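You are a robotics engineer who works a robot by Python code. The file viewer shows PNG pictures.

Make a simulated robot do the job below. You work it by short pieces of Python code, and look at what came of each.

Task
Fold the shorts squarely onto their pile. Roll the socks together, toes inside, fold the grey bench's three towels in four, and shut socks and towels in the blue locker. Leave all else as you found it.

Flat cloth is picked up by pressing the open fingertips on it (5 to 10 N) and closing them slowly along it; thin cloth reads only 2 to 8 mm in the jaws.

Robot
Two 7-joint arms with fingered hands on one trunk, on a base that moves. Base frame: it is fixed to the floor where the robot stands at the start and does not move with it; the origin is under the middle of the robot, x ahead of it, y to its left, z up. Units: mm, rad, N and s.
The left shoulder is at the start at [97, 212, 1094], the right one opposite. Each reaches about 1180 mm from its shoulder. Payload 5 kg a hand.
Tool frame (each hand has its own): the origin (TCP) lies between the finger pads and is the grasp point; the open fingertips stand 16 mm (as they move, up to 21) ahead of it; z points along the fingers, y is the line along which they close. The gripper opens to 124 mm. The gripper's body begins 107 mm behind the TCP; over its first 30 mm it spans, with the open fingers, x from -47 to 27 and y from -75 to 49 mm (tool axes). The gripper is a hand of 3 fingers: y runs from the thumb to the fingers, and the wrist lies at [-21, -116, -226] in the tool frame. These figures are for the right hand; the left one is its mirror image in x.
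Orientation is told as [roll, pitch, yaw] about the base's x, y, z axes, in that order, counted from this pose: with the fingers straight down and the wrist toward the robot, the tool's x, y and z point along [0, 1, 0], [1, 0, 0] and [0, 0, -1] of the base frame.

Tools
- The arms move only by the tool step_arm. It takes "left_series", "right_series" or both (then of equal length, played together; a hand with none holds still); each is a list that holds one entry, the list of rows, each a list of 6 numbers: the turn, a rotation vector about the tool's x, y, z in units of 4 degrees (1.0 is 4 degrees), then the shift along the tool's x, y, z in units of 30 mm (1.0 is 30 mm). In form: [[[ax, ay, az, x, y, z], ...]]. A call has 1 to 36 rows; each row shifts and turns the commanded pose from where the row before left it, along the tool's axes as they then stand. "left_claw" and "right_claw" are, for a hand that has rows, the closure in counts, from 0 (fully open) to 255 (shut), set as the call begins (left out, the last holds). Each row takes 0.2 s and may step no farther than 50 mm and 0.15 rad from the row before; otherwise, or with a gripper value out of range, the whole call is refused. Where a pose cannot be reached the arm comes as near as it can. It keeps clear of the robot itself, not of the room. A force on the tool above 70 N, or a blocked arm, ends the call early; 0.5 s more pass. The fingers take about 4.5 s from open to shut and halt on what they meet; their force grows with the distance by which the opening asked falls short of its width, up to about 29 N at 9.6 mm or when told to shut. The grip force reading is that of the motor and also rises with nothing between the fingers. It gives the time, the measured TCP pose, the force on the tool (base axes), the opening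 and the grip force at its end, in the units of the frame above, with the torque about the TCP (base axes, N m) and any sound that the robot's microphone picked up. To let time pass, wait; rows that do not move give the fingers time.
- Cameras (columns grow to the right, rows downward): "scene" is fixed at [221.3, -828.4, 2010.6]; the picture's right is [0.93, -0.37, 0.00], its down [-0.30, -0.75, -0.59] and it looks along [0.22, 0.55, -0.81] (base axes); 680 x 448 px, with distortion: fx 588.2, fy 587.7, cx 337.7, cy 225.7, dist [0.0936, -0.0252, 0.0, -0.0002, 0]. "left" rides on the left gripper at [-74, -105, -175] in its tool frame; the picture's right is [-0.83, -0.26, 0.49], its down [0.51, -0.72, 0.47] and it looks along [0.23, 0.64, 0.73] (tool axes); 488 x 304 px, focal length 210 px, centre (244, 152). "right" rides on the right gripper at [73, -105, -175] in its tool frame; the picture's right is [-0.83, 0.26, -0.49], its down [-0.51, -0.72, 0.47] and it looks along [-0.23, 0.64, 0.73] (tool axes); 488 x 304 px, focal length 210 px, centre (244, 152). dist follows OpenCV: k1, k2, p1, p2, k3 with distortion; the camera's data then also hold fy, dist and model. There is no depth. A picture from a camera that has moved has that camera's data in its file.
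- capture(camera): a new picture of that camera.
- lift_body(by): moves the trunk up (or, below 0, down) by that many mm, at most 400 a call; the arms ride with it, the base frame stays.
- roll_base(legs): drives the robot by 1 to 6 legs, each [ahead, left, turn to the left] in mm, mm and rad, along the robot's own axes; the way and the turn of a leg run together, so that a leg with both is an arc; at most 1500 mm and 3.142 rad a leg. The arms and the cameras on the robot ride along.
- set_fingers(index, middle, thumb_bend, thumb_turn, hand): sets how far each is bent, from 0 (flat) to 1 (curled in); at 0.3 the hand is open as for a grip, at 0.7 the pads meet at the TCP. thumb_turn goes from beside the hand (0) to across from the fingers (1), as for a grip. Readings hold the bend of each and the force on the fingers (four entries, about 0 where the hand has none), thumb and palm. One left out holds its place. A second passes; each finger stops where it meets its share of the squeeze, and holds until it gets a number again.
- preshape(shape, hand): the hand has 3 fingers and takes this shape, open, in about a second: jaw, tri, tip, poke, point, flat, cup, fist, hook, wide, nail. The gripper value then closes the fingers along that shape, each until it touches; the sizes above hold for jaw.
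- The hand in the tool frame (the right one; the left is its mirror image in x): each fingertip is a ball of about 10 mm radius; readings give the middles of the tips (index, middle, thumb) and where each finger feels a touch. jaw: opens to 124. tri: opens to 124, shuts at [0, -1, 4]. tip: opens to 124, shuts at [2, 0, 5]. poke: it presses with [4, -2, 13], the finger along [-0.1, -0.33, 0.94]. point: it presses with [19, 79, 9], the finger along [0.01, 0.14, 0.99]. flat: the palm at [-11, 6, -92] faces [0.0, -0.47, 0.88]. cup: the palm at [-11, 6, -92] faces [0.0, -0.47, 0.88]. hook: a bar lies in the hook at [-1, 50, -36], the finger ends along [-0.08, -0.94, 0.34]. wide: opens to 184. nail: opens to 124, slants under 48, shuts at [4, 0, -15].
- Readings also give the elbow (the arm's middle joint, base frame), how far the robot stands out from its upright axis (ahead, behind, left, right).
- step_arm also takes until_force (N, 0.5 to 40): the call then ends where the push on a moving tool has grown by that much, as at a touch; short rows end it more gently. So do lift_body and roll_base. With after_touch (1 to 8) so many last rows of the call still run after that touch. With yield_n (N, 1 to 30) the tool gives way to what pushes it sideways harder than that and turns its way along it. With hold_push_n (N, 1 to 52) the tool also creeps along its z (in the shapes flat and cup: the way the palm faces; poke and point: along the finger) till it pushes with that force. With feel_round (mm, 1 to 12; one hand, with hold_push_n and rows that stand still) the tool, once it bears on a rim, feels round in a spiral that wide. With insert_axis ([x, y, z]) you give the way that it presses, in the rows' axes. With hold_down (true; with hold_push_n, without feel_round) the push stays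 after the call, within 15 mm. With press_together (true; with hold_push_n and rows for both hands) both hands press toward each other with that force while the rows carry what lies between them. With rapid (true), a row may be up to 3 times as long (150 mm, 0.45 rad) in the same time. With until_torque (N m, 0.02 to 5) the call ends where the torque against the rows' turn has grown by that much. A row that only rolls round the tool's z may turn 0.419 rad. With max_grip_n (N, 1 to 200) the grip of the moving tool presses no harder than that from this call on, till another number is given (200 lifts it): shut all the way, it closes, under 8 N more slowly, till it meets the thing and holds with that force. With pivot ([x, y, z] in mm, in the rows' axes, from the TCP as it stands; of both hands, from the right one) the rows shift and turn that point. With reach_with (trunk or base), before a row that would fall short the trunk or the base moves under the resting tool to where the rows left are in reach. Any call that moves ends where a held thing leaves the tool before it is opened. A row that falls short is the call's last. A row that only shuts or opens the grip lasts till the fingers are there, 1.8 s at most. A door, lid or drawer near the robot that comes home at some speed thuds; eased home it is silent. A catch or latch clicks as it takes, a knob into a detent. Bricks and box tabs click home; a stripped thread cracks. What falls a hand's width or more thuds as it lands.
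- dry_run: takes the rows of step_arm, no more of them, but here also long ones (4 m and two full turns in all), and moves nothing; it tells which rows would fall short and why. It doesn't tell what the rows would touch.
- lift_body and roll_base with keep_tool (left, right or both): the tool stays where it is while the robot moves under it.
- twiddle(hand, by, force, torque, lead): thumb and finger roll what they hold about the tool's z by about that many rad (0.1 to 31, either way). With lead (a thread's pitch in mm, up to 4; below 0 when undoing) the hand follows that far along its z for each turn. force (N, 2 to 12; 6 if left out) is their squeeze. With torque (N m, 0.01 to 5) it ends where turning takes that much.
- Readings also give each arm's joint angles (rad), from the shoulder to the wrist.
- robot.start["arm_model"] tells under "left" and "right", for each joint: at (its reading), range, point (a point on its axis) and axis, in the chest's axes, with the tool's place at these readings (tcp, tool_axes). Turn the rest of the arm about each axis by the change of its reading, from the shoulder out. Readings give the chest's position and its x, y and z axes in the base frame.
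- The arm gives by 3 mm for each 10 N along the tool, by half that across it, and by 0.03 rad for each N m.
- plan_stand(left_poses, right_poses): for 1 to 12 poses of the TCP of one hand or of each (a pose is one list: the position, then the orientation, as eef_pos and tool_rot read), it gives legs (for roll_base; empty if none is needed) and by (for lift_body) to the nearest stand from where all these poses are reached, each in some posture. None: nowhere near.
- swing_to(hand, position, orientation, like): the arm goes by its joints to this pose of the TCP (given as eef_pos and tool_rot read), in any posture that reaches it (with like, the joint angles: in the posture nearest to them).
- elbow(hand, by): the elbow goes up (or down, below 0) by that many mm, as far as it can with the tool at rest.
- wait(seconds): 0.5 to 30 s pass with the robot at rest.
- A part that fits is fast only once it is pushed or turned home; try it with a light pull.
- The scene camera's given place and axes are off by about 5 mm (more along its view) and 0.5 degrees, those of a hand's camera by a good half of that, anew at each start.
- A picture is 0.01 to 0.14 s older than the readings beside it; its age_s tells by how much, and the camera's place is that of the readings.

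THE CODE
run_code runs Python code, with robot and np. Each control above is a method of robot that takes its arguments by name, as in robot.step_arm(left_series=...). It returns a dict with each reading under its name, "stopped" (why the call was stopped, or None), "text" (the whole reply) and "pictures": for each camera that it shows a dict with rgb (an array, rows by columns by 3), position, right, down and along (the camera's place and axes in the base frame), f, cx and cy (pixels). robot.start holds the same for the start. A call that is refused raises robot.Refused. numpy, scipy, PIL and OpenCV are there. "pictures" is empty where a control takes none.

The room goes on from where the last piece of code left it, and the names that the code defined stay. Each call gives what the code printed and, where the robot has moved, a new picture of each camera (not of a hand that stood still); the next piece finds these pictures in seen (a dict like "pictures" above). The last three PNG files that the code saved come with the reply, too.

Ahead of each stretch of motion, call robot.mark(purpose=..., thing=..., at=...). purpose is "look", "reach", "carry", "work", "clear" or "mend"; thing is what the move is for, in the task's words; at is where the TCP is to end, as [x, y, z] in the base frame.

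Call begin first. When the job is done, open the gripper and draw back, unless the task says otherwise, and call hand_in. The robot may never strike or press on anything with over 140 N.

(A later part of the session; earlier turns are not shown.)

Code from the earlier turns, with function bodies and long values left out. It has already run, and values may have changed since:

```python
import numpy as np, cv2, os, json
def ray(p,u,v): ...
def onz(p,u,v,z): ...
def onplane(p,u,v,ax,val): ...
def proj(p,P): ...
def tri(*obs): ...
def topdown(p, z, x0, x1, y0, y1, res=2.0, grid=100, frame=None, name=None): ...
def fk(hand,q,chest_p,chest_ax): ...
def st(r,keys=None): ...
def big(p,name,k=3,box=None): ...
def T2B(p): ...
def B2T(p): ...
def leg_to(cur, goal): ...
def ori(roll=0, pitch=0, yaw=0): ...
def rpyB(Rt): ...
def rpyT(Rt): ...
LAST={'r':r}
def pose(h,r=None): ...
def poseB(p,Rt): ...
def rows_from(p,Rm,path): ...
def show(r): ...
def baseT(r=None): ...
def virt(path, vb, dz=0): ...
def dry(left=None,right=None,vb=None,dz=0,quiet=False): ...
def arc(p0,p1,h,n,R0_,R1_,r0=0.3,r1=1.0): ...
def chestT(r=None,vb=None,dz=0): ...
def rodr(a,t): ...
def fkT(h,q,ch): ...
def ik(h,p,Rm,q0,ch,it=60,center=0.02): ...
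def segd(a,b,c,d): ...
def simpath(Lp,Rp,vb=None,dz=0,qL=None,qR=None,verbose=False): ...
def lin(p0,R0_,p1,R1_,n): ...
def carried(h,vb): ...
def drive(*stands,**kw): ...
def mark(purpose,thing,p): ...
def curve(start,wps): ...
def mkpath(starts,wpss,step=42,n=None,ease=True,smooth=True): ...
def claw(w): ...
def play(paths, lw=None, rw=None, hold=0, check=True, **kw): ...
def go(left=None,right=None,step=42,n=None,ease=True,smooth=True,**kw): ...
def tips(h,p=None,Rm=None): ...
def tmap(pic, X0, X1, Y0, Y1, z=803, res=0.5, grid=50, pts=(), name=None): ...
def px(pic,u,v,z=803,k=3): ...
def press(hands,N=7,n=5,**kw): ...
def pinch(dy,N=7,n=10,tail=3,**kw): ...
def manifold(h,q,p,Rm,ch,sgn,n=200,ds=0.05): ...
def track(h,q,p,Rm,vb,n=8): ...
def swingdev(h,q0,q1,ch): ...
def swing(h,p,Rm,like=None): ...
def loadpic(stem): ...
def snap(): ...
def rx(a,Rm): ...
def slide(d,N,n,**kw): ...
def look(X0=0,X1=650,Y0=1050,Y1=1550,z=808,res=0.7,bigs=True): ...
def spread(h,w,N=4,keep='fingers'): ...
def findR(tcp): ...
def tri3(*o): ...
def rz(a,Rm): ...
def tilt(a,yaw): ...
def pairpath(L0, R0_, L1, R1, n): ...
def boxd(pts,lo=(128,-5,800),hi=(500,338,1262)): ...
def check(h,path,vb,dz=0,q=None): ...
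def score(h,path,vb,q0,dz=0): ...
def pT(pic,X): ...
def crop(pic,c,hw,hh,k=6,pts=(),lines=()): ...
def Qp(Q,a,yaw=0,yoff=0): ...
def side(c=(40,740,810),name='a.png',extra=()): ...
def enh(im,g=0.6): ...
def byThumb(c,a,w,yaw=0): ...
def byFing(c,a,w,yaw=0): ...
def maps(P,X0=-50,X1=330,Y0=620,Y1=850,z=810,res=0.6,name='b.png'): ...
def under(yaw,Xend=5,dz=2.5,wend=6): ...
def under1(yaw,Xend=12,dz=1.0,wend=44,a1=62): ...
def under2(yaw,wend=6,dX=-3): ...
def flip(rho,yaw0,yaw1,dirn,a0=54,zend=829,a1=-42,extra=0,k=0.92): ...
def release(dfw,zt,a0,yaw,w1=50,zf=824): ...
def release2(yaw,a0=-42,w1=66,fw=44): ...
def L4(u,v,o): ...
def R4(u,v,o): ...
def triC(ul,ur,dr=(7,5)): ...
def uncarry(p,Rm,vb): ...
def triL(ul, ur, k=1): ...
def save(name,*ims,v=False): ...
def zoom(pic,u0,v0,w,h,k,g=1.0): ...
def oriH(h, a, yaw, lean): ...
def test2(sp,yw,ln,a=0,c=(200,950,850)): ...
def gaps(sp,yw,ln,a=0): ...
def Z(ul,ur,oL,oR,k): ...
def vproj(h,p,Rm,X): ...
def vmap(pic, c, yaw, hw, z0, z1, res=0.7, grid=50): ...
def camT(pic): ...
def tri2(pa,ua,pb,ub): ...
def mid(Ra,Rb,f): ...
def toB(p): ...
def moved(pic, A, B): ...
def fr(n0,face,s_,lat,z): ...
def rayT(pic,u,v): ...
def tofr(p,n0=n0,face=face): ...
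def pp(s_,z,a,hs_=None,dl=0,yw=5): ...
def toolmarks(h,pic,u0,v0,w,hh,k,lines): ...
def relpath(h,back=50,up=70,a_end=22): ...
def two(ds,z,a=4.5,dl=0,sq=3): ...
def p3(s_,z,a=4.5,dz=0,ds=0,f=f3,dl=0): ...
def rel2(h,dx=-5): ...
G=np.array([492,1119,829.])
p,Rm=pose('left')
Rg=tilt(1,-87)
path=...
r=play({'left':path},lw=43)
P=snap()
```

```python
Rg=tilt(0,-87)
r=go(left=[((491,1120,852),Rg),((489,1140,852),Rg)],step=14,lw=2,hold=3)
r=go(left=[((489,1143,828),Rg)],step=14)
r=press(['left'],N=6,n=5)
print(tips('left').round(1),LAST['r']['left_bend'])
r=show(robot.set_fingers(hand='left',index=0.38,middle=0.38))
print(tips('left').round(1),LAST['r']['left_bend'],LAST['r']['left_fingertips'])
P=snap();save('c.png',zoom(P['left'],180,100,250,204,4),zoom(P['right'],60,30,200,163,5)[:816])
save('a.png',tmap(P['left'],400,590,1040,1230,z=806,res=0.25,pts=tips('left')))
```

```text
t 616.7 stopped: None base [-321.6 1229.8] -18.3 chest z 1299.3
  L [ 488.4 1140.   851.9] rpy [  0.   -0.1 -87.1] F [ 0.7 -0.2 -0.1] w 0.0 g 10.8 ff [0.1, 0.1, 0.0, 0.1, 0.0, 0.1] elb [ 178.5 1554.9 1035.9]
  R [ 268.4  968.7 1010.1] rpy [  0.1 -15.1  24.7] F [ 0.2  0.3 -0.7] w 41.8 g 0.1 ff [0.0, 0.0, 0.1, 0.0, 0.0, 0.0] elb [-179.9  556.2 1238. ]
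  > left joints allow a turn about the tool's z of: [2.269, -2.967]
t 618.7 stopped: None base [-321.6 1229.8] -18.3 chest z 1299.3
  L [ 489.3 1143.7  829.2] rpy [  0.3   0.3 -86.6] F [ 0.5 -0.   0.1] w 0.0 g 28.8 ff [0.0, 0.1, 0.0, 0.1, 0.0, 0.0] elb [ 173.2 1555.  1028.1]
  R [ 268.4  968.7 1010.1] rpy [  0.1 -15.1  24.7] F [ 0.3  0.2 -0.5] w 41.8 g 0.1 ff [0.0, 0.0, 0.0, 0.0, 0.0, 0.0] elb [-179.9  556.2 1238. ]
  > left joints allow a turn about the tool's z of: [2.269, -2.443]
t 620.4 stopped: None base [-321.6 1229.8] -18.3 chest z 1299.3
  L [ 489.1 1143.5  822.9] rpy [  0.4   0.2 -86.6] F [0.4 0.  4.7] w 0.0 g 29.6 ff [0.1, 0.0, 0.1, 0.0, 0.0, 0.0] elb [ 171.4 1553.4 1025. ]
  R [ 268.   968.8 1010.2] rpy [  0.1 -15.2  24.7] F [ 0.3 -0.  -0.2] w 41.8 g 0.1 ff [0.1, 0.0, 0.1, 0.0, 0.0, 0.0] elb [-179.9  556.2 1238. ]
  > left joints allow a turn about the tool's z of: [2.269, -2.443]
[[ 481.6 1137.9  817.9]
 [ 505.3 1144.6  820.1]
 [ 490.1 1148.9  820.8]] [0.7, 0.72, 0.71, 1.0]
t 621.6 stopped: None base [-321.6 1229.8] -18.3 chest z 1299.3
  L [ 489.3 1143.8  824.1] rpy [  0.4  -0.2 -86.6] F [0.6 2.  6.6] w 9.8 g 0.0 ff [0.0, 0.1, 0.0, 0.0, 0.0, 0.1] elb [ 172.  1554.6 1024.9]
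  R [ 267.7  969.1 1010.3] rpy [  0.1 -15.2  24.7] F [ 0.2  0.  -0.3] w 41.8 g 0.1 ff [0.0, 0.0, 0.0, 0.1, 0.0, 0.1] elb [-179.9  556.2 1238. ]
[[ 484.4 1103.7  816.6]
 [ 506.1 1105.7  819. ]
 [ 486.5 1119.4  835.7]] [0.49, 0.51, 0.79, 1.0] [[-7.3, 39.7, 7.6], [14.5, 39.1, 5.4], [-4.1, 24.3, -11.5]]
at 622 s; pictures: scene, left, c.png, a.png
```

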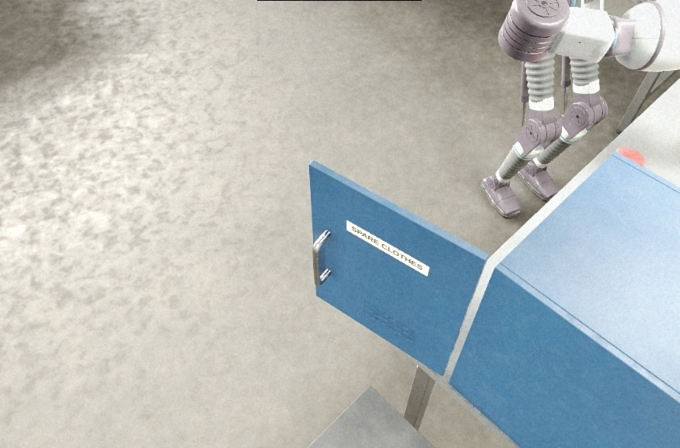

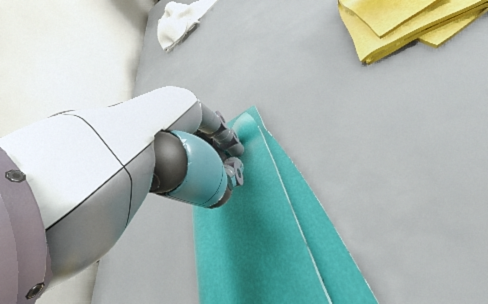

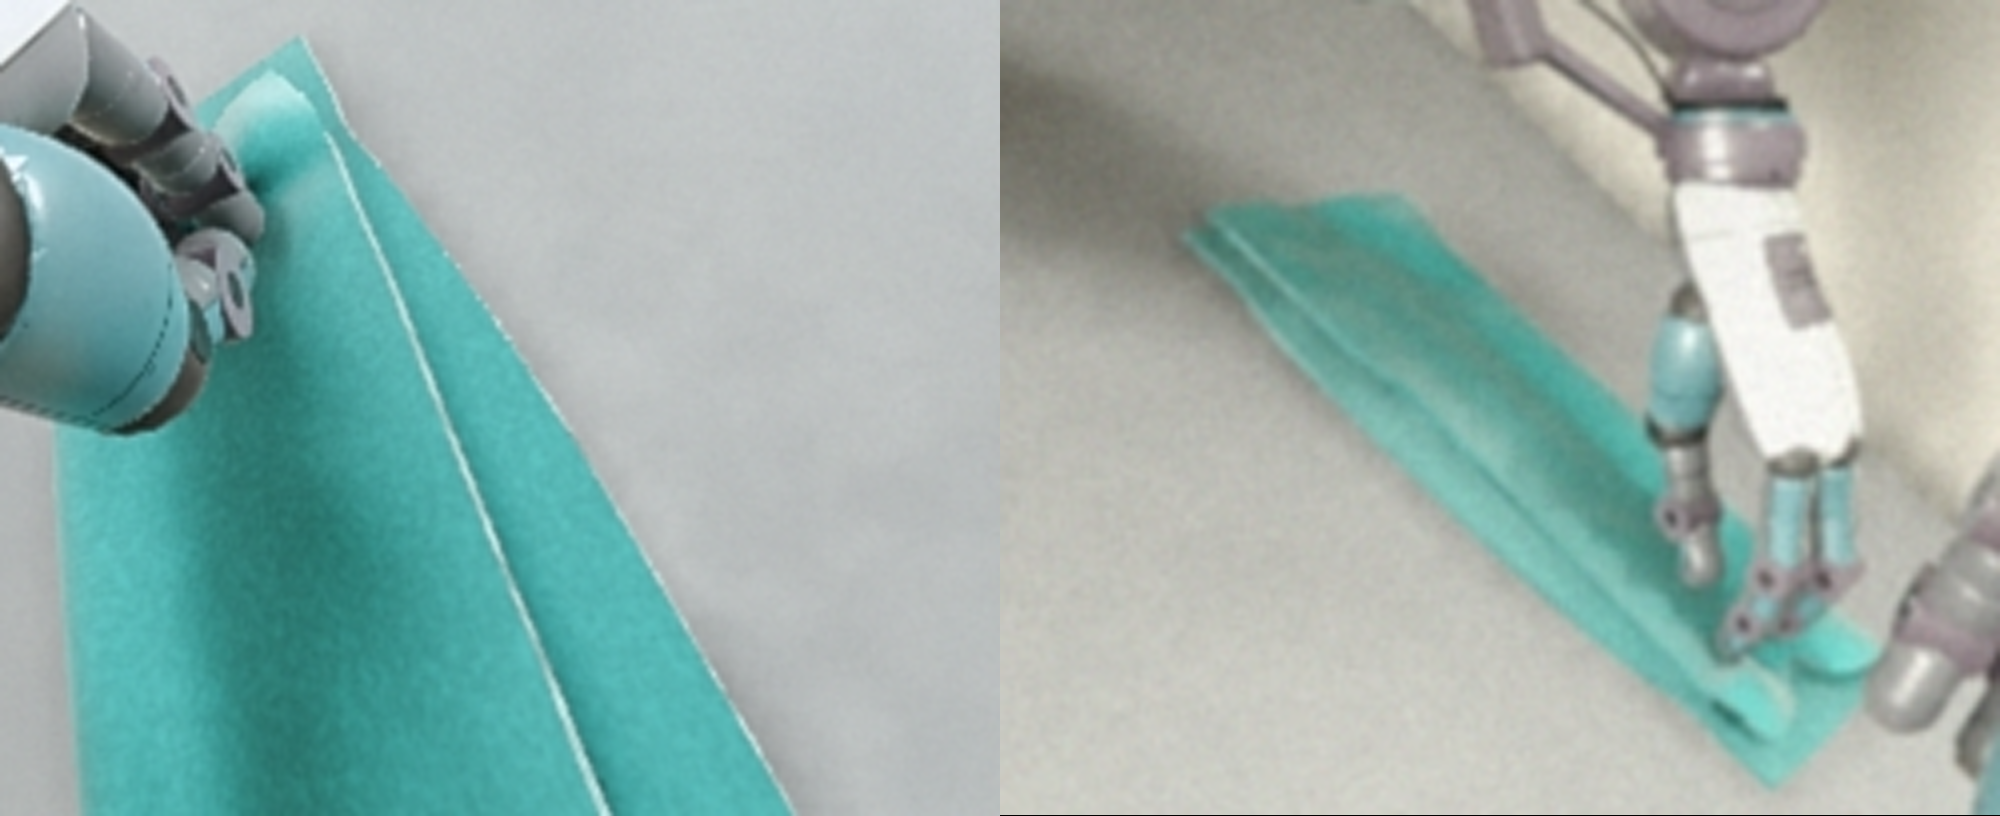

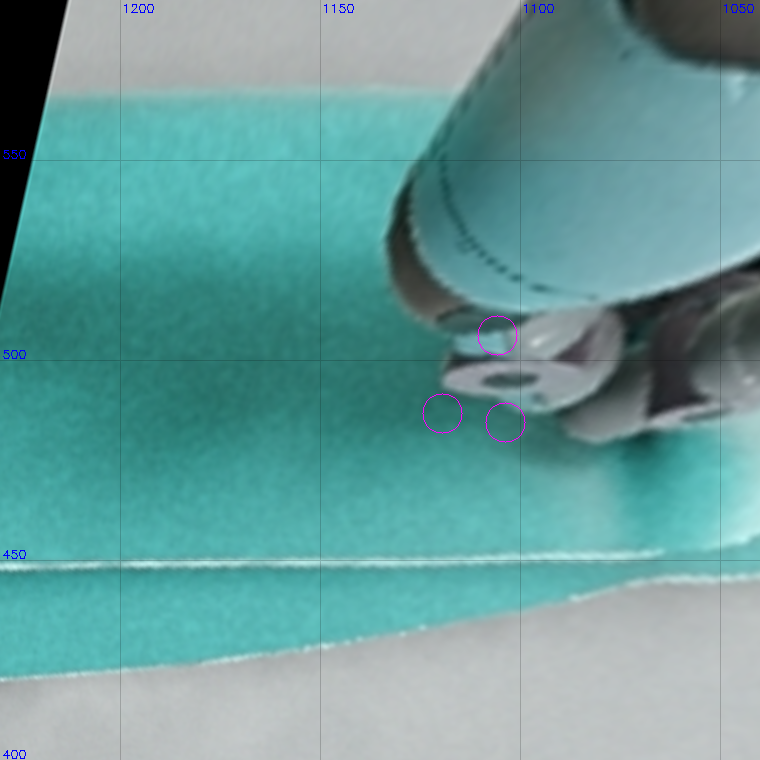

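```python
Rg=tilt(1,-86)
p,Rm=pose('left')
r=go(left=[(p+[0,-2,22],Rm),((497,1100,870),Rg),((500,1068,868),Rg)],step=12,lw=45)
P=snap();save('c.png',zoom(P['left'],180,100,250,204,4),zoom(P['right'],60,30,200,163,5)[:816])
save('a.png',tmap(P['left'],400,600,980,1180,z=806,res=0.25,pts=tips('left')))
maps(P,330,650,980,1480,806,0.55,'b.png')
```

```text
t 625.3 stopped: None base [-321.6 1229.8] -18.3 chest z 1299.4
  L [ 499.6 1067.5  863.9] rpy [ -0.3  -0.5 -86.1] F [ 0.8 -0.1 -0.4] w 45.2 g 0.1 ff [0.0, 0.0, 0.0, 0.0, 0.0, 0.1] elb [ 198.2 1492.8 1037.9]
  R [ 268.4  968.7 1010. ] rpy [  0.1 -15.1  24.7] F [ 0.4  0.2 -0.5] w 41.8 g 0.1 ff [0.0, 0.0, 0.0, 0.0, 0.1, 0.1] elb [-179.9  556.2 1238. ]
  > left joints allow a turn about the tool's z of: [2.094, -2.443]
at 625 s; pictures: scene, left, c.png, a.png, b.png
```

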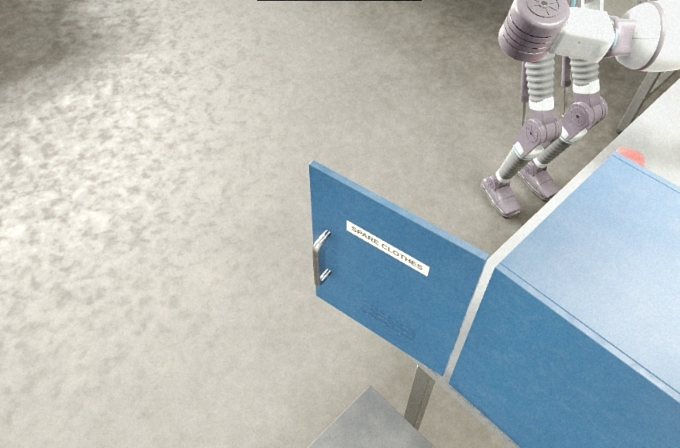

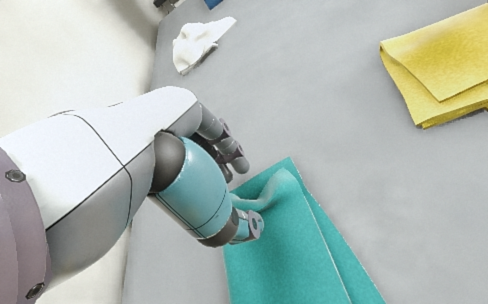

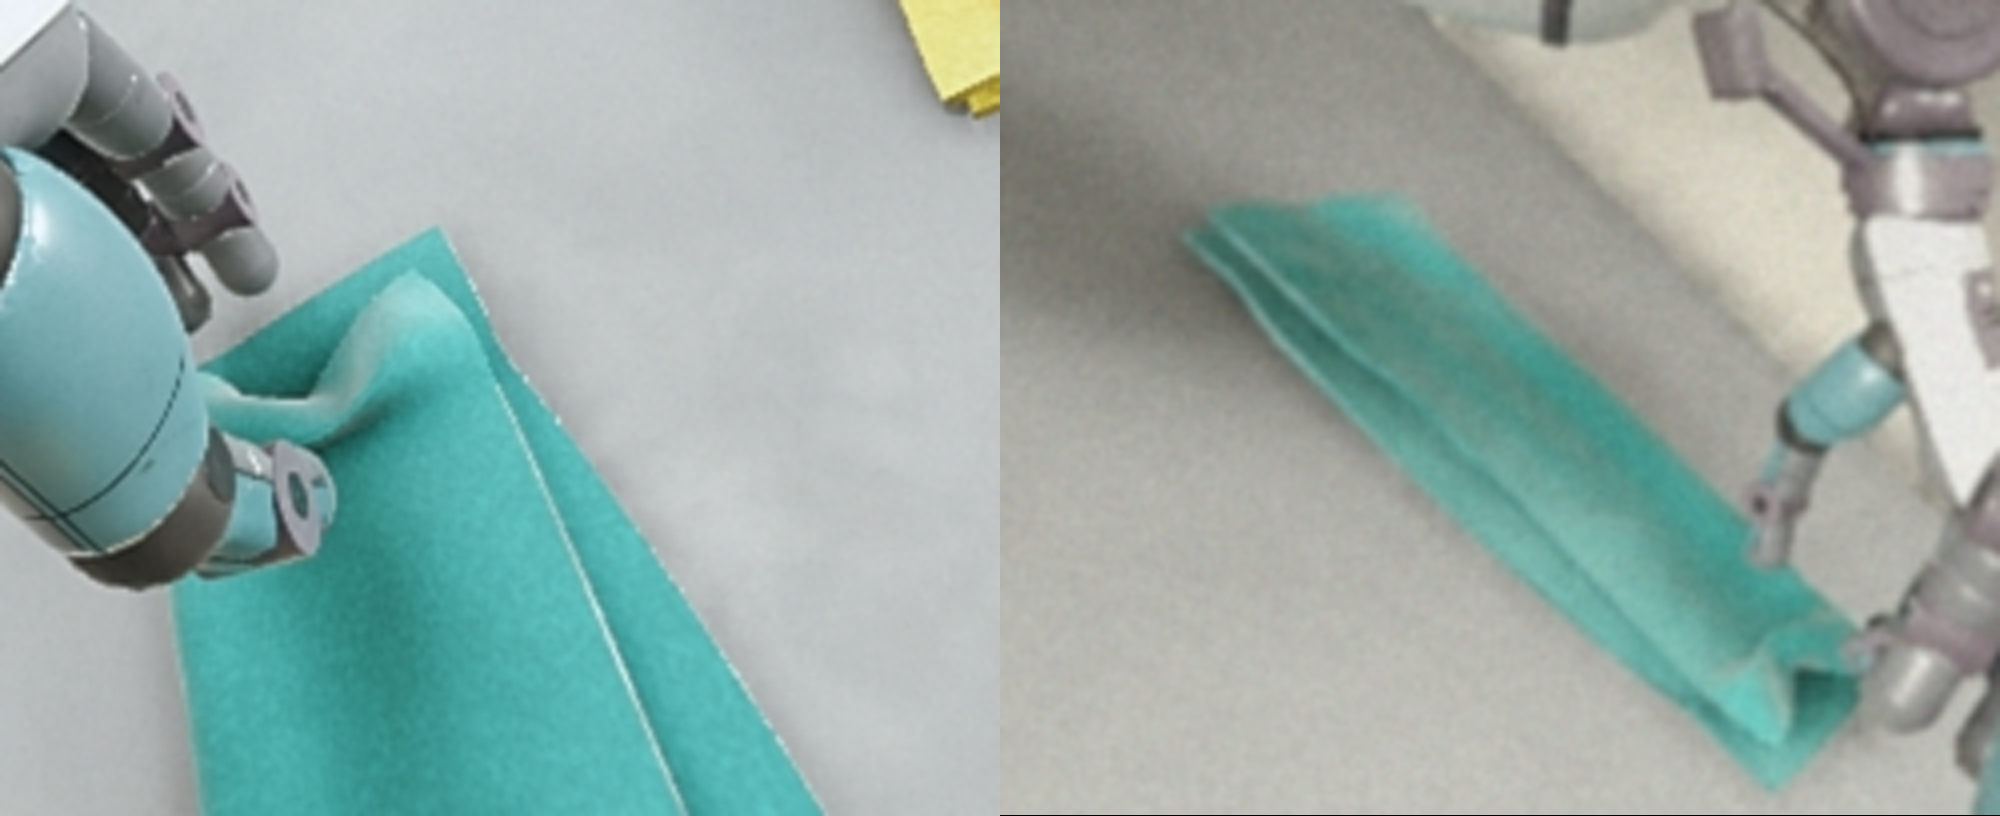

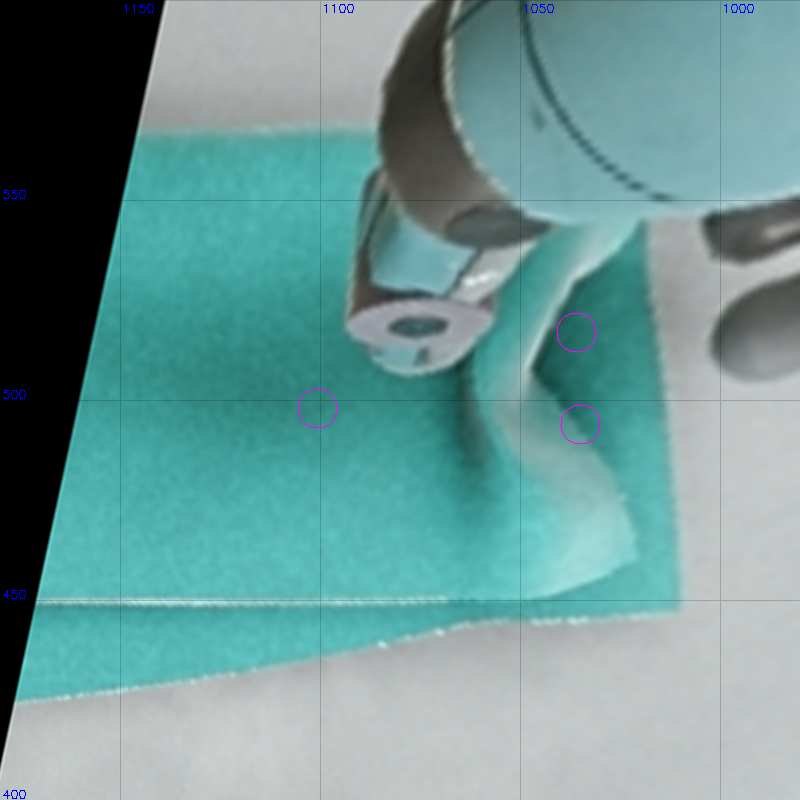

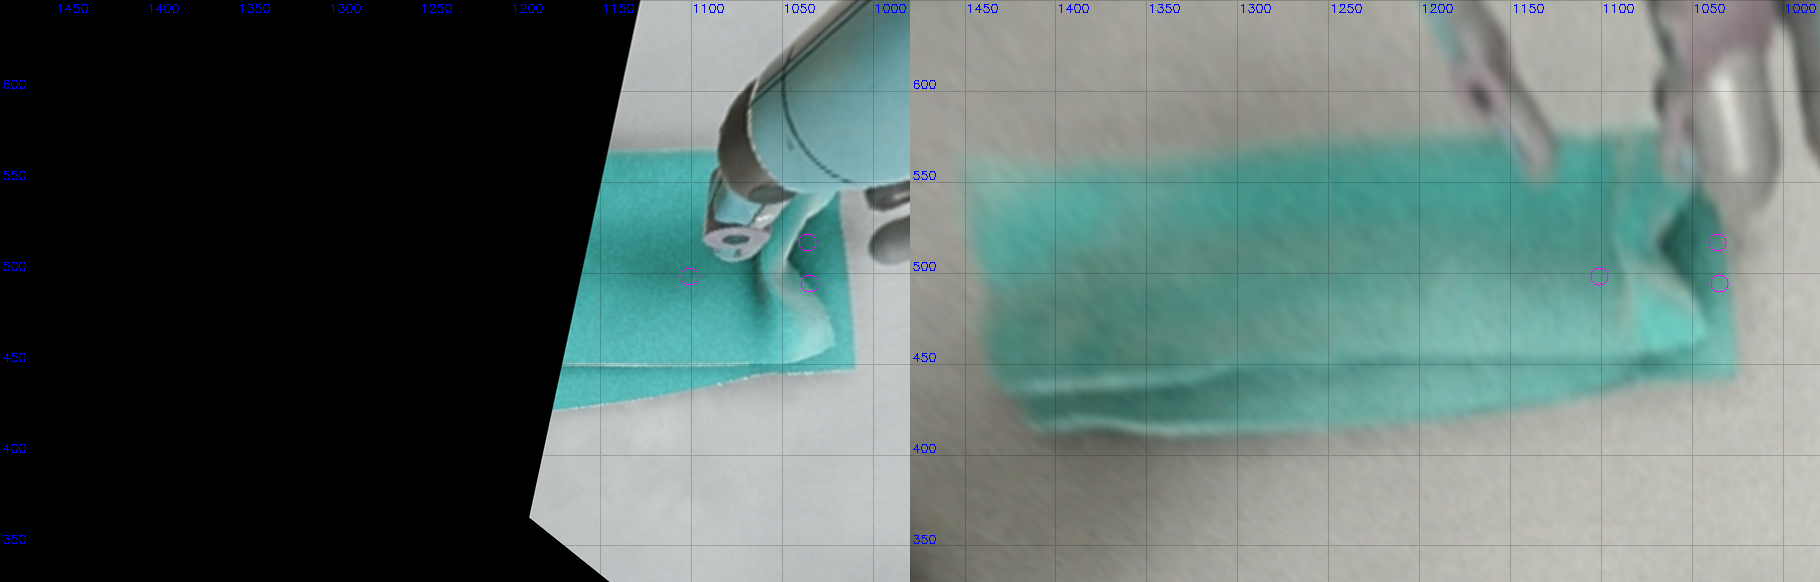

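```python
Rg=tilt(0,-86);G=np.array([502,1053,830.])
mark('reach','teal towel',G)
r=go(left=[(G,Rg)],step=16)
r=press(['left'],N=8,n=6)
print(tips('left').round(1))
r=pinch({'left':-18},N=8,n=7,tail=4)
print(LAST['r']['left_fingertips'])
if r['left_width']<16:
    mark('work','teal towel',(480,1380,845))
    p,Rm=pose('left')
    r=go(left=[(p+[0,2,18],Rm),(p+[-1,22,60],tilt(4,-87))],step=14)
P=snap();save('c.png',zoom(P['left'],180,100,250,204,4),zoom(P['right'],60,30,200,163,5)[:816])
```

```text
t 626.4 stopped: None base [-321.6 1229.8] -18.3 chest z 1299.4
  L [ 503.  1052.9  829.6] rpy [ -0.1  -0.2 -86.1] F [ 0.3 -0.1  0.1] w 45.2 g 0.0 ff [0.0, 0.1, 0.1, 0.1, 0.1, 0.0] elb [ 195.3 1474.6 1028. ]
  R [ 268.4  968.7 1010.1] rpy [  0.1 -15.1  24.7] F [ 0.6  0.1 -0.4] w 41.8 g 0.0 ff [0.1, 0.1, 0.0, 0.1, 0.1, 0.0] elb [-179.9  556.2 1238. ]
  > left joints allow a turn about the tool's z of: [1.396, -2.443]
t 627.7 stopped: None base [-321.6 1229.8] -18.3 chest z 1299.3
  L [ 502.3 1052.6  819.4] rpy [  0.1  -0.1 -86.2] F [0.4 0.  6.7] w 46.0 g 0.0 ff [0.0, 0.0, 0.1, 0.0, 0.1, 0.1] elb [ 193.3 1472.1 1023.9]
  R [ 267.6  969.2 1010.3] rpy [  0.1 -15.2  24.7] F [ 0.5  0.3 -0.5] w 41.8 g 0.1 ff [0.0, 0.1, 0.0, 0.0, 0.1, 0.0] elb [-179.9  556.2 1238. ]
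  > left joints allow a turn about the tool's z of: [1.222, -2.618]
[[ 496.6 1020.1  814.2]
 [ 519.5 1021.1  814. ]
 [ 499.8 1086.3  816.9]]
t 630.4 stopped: None base [-321.5 1229.9] -18.3 chest z 1299.2
  L [ 500.6 1070.7  819.4] rpy [  0.2  -0.1 -86.2] F [-0.4  0.1  8.2] w 0.8 g 29.0 ff [0.0, 0.0, 0.0, 0.1, 0.1, 0.0] elb [ 188.7 1488.  1021.9]
  R [ 267.3  969.3 1010.7] rpy [  0.1 -15.2  24.7] F [ 0.4  0.1 -0.4] w 41.8 g 0.0 ff [0.1, 0.0, 0.1, 0.0, 0.0, 0.0] elb [-179.9  556.2 1238. ]
  > left joints allow a turn about the tool's z of: [1.396, -2.618]
[[-6.9, 8.9, 5.4], [16.9, 6.3, 5.8], [1.0, -14.6, 2.6]]
t 632.2 stopped: None base [-321.6 1229.8] -18.3 chest z 1299.2
  L [ 500.5 1092.6  875.8] rpy [ -0.1  -3.9 -86.9] F [ 0.8  0.  -0.3] w 0.0 g 29.1 ff [0.0, 0.0, 0.0, 0.0, 0.1, 0.0] elb [ 189.5 1518.1 1032. ]
  R [ 268.4  968.7 1010.5] rpy [  0.1 -15.2  24.7] F [ 0.4  0.4 -0.6] w 41.8 g 0.1 ff [0.1, 0.1, 0.0, 0.0, 0.0, 0.1] elb [-180.7  556.6 1238. ]
  > left joints allow a turn about the tool's z of: [2.269, -2.618]
at 632 s; pictures: scene, left, c.png
```

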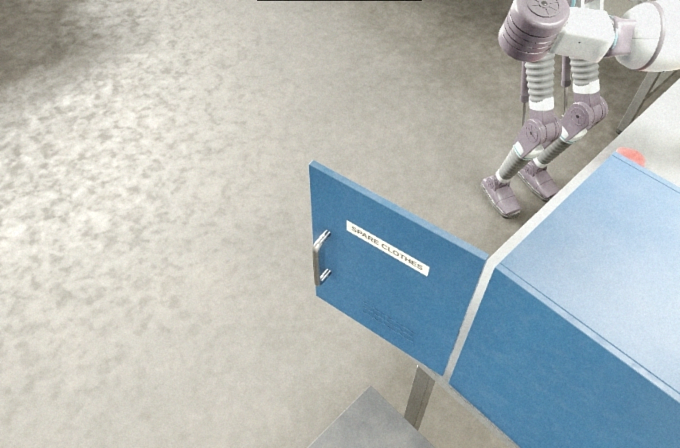

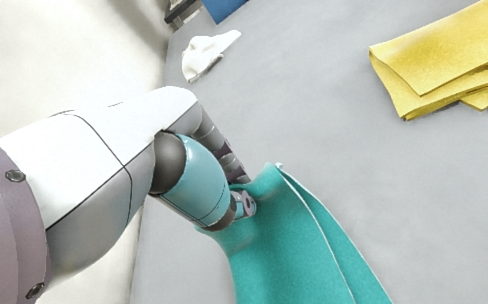

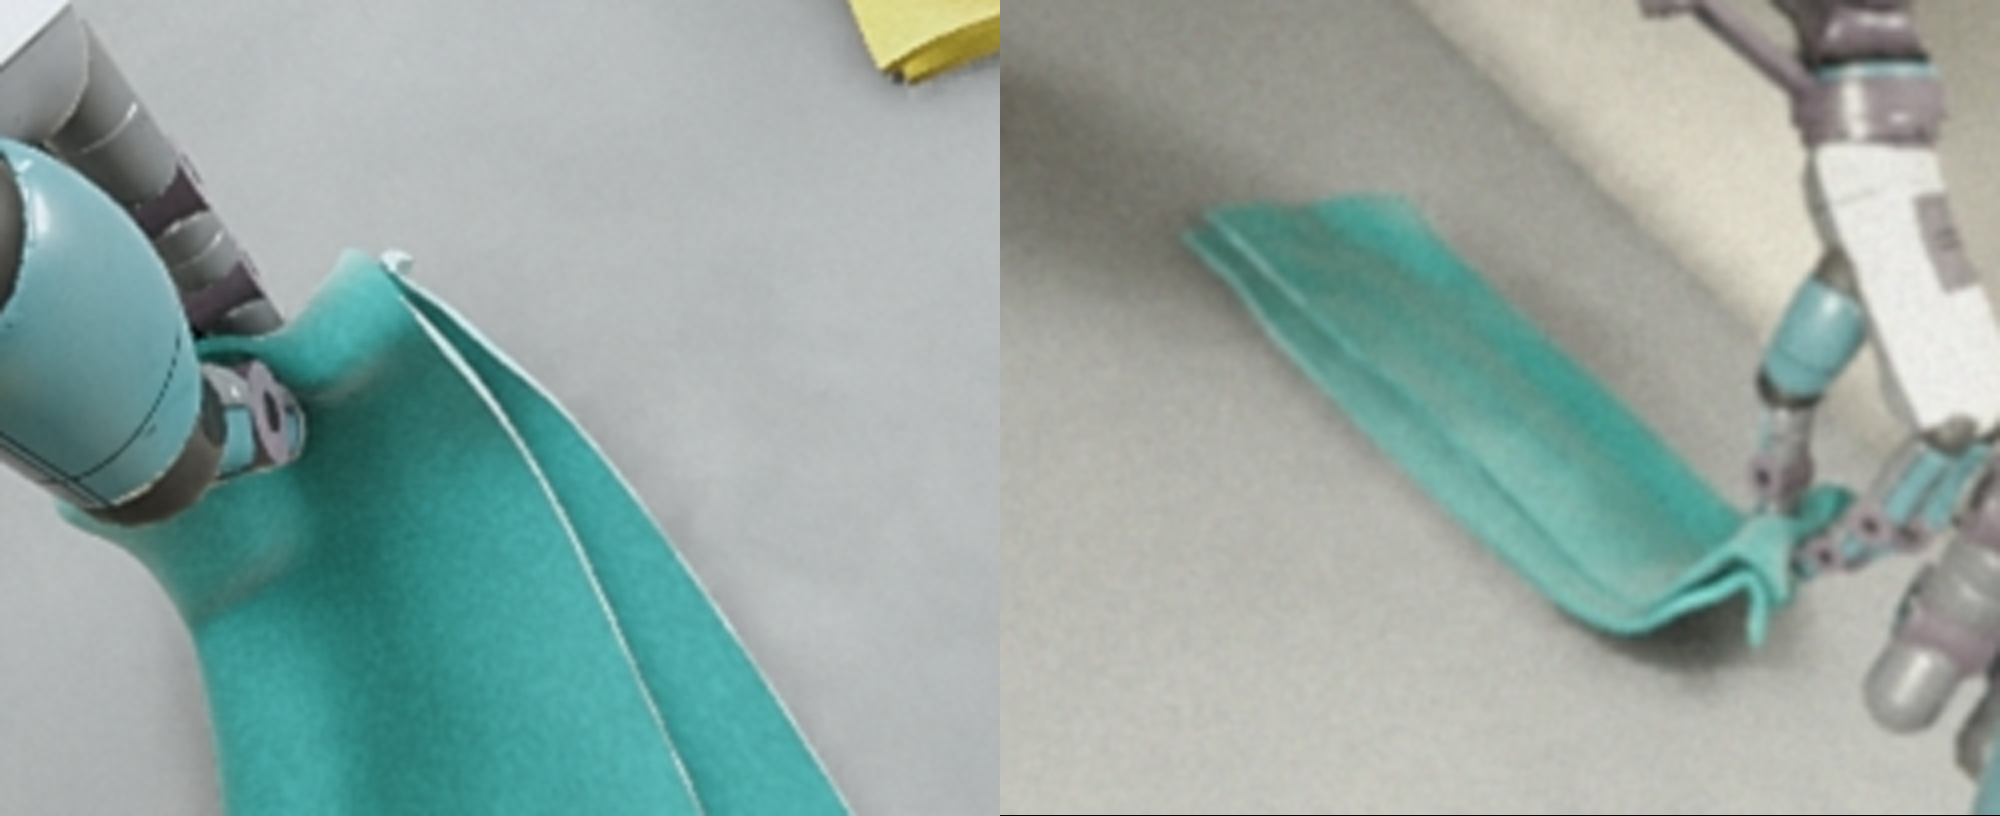

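```python
r=go(left=[((498,1145,908),tilt(10,-87)),((494,1215,918),tilt(18,-87)),((490,1280,892),tilt(26,-87)),((487,1322,868),tilt(32,-87))],step=16)
P=snap();save('c.png',zoom(P['left'],180,100,250,204,4),zoom(P['right'],60,30,200,163,5)[:816])
maps(P,330,650,1080,1480,808,0.45,'b.png')
```

```text
t 636.2 stopped: None base [-321.6 1229.8] -18.3 chest z 1299.2
  L [ 487.  1323.1  868. ] rpy [  0.  -32.1 -87. ] F [ 0.2  0.2 -0.3] w 0.0 g 29.0 ff [0.0, 0.0, 0.0, 0.1, 0.0, 0.0] elb [  71.5 1667.6  992.1]
  R [ 268.4  968.6 1010.3] rpy [  0.1 -15.2  24.7] F [ 0.5  0.4 -0.5] w 41.8 g 0.1 ff [0.0, 0.0, 0.1, 0.1, 0.1, 0.0] elb [-180.7  556.6 1238. ]
  > left joints allow a turn about the tool's z of: [1.92, -0.873]
at 636 s; pictures: scene, left, c.png, b.png
```

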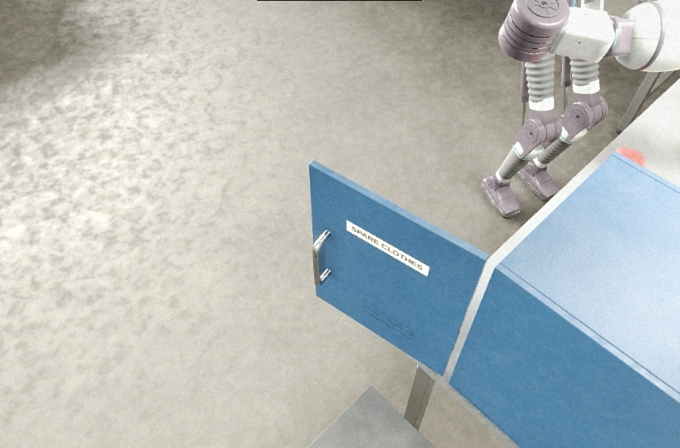

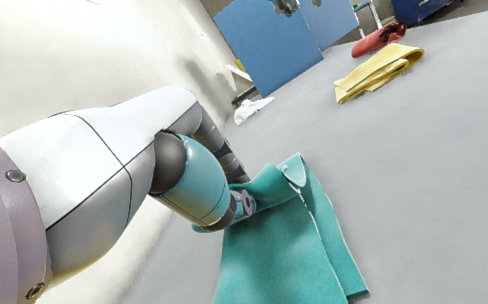

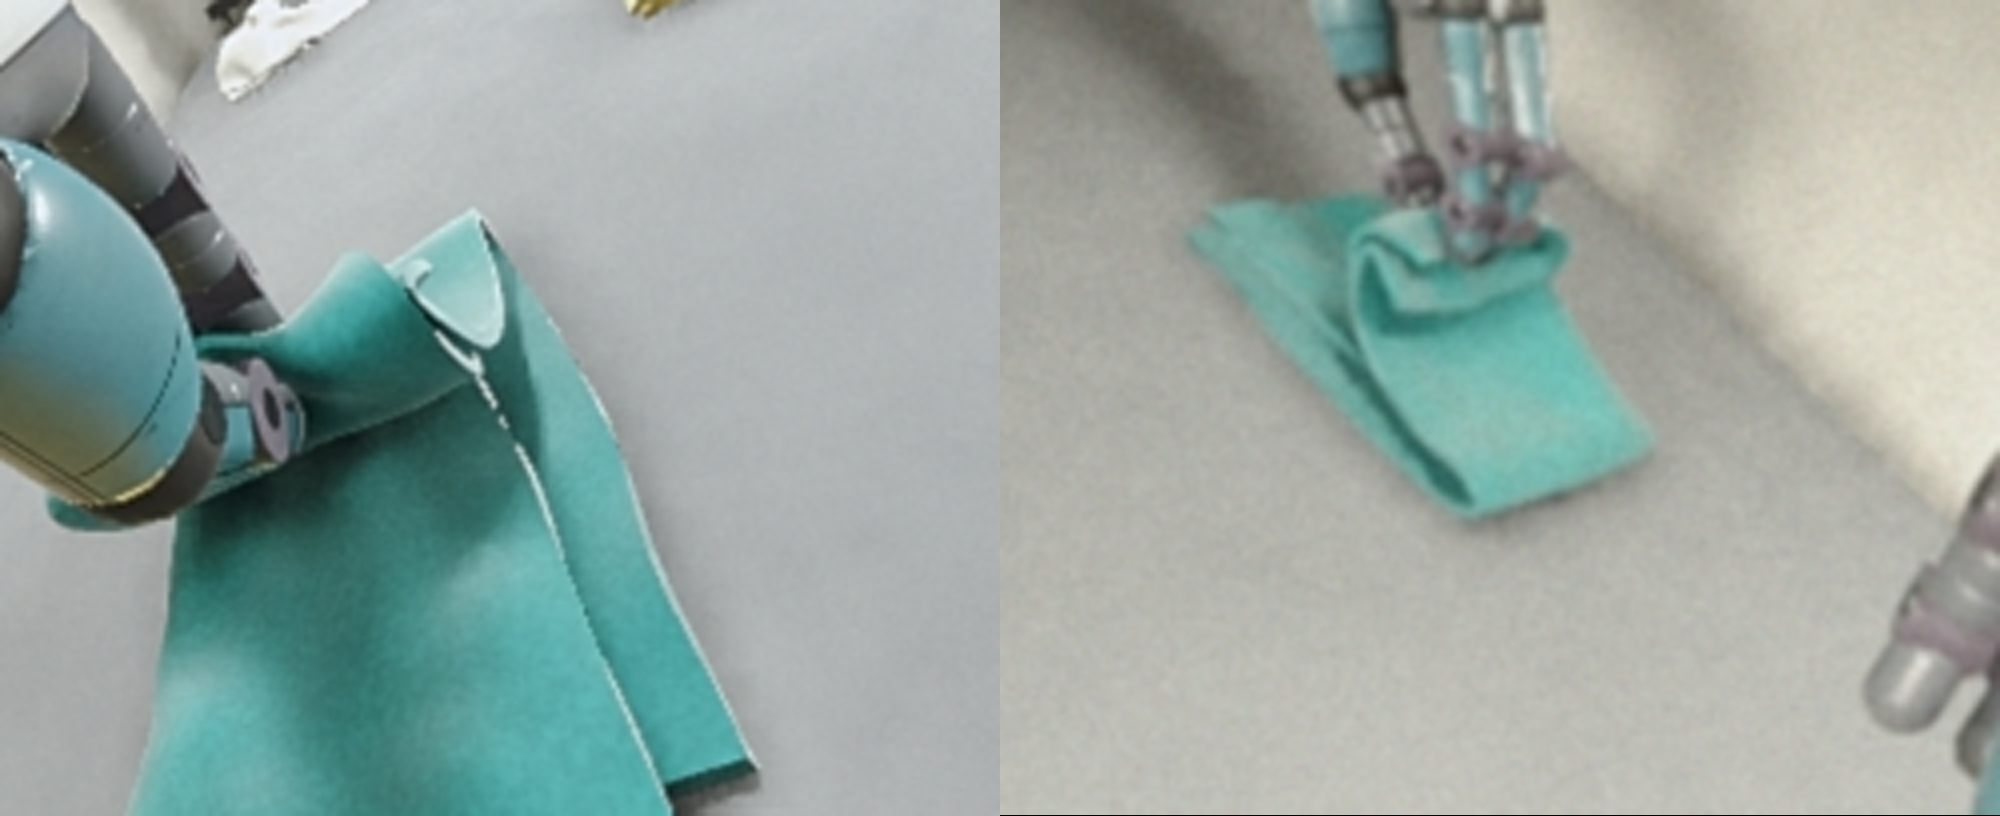

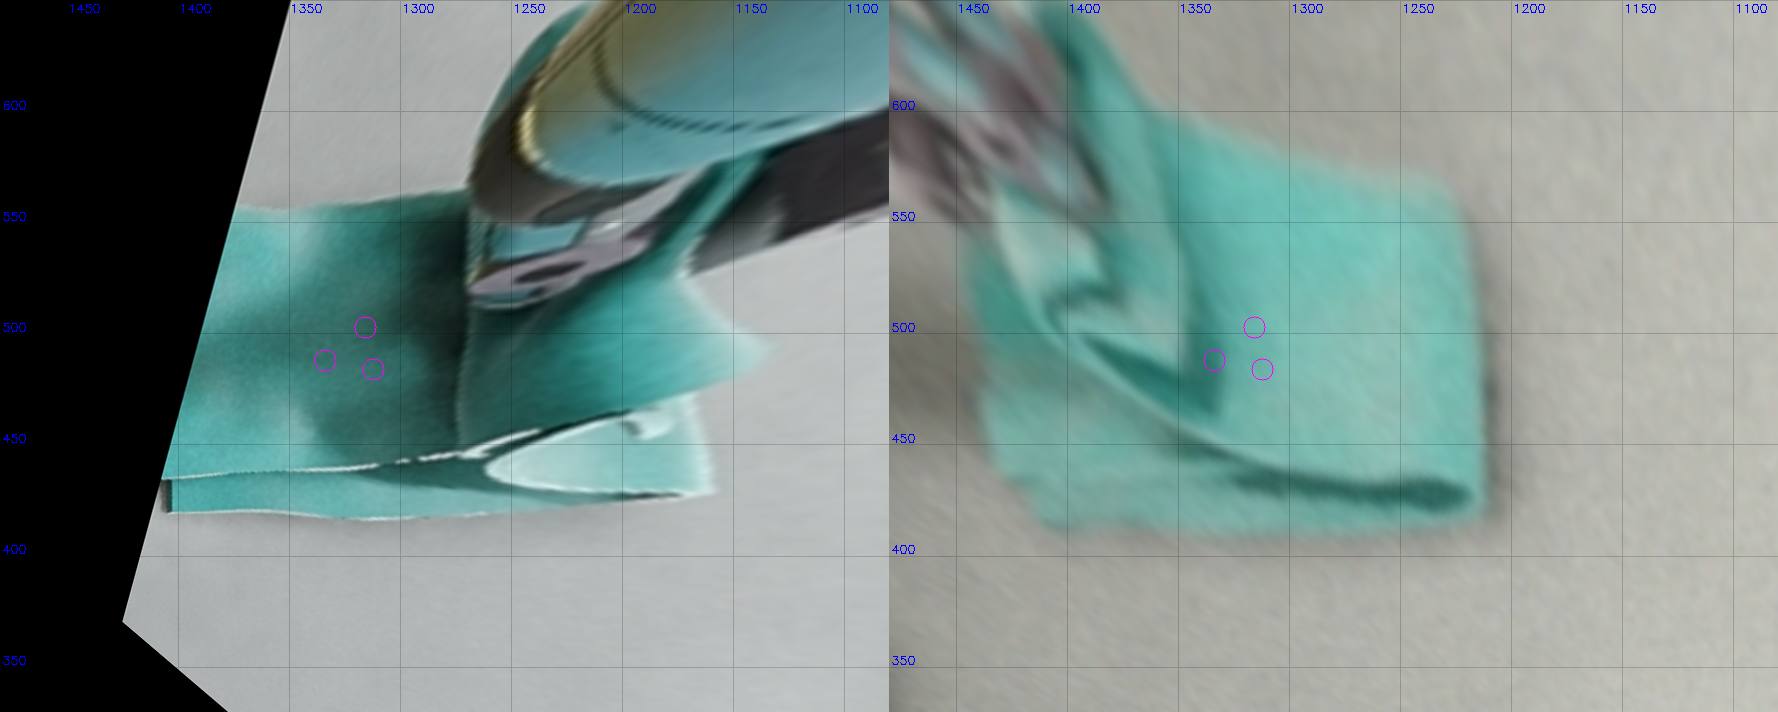

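```python
r=go(left=[((485,1348,856),tilt(38,-87)),((484,1363,842),tilt(42,-87))],step=9)
P=snap();save('c.png',zoom(P['left'],180,100,250,204,4),zoom(P['right'],60,30,200,163,5)[:816])
maps(P,330,650,1080,1480,808,0.45,'b.png')
```

```text
t 638.5 stopped: None base [-321.6 1229.8] -18.3 chest z 1299.2
  L [ 483.5 1361.9  841.6] rpy [ -0. -42. -87.] F [0.3 0.3 0.2] w 0.0 g 28.8 ff [0.0, 0.1, 0.0, 0.1, 0.1, 0.0] elb [  54.8 1658.3  970. ]
  R [ 268.5  968.6 1010.2] rpy [  0.1 -15.1  24.7] F [ 0.2  0.4 -0.4] w 41.8 g 0.1 ff [0.1, 0.1, 0.0, 0.0, 0.0, 0.0] elb [-179.7  556.2 1238. ]
  > left joints allow a turn about the tool's z of: [1.745, -1.047]
at 639 s; pictures: scene, left, c.png, b.png
```

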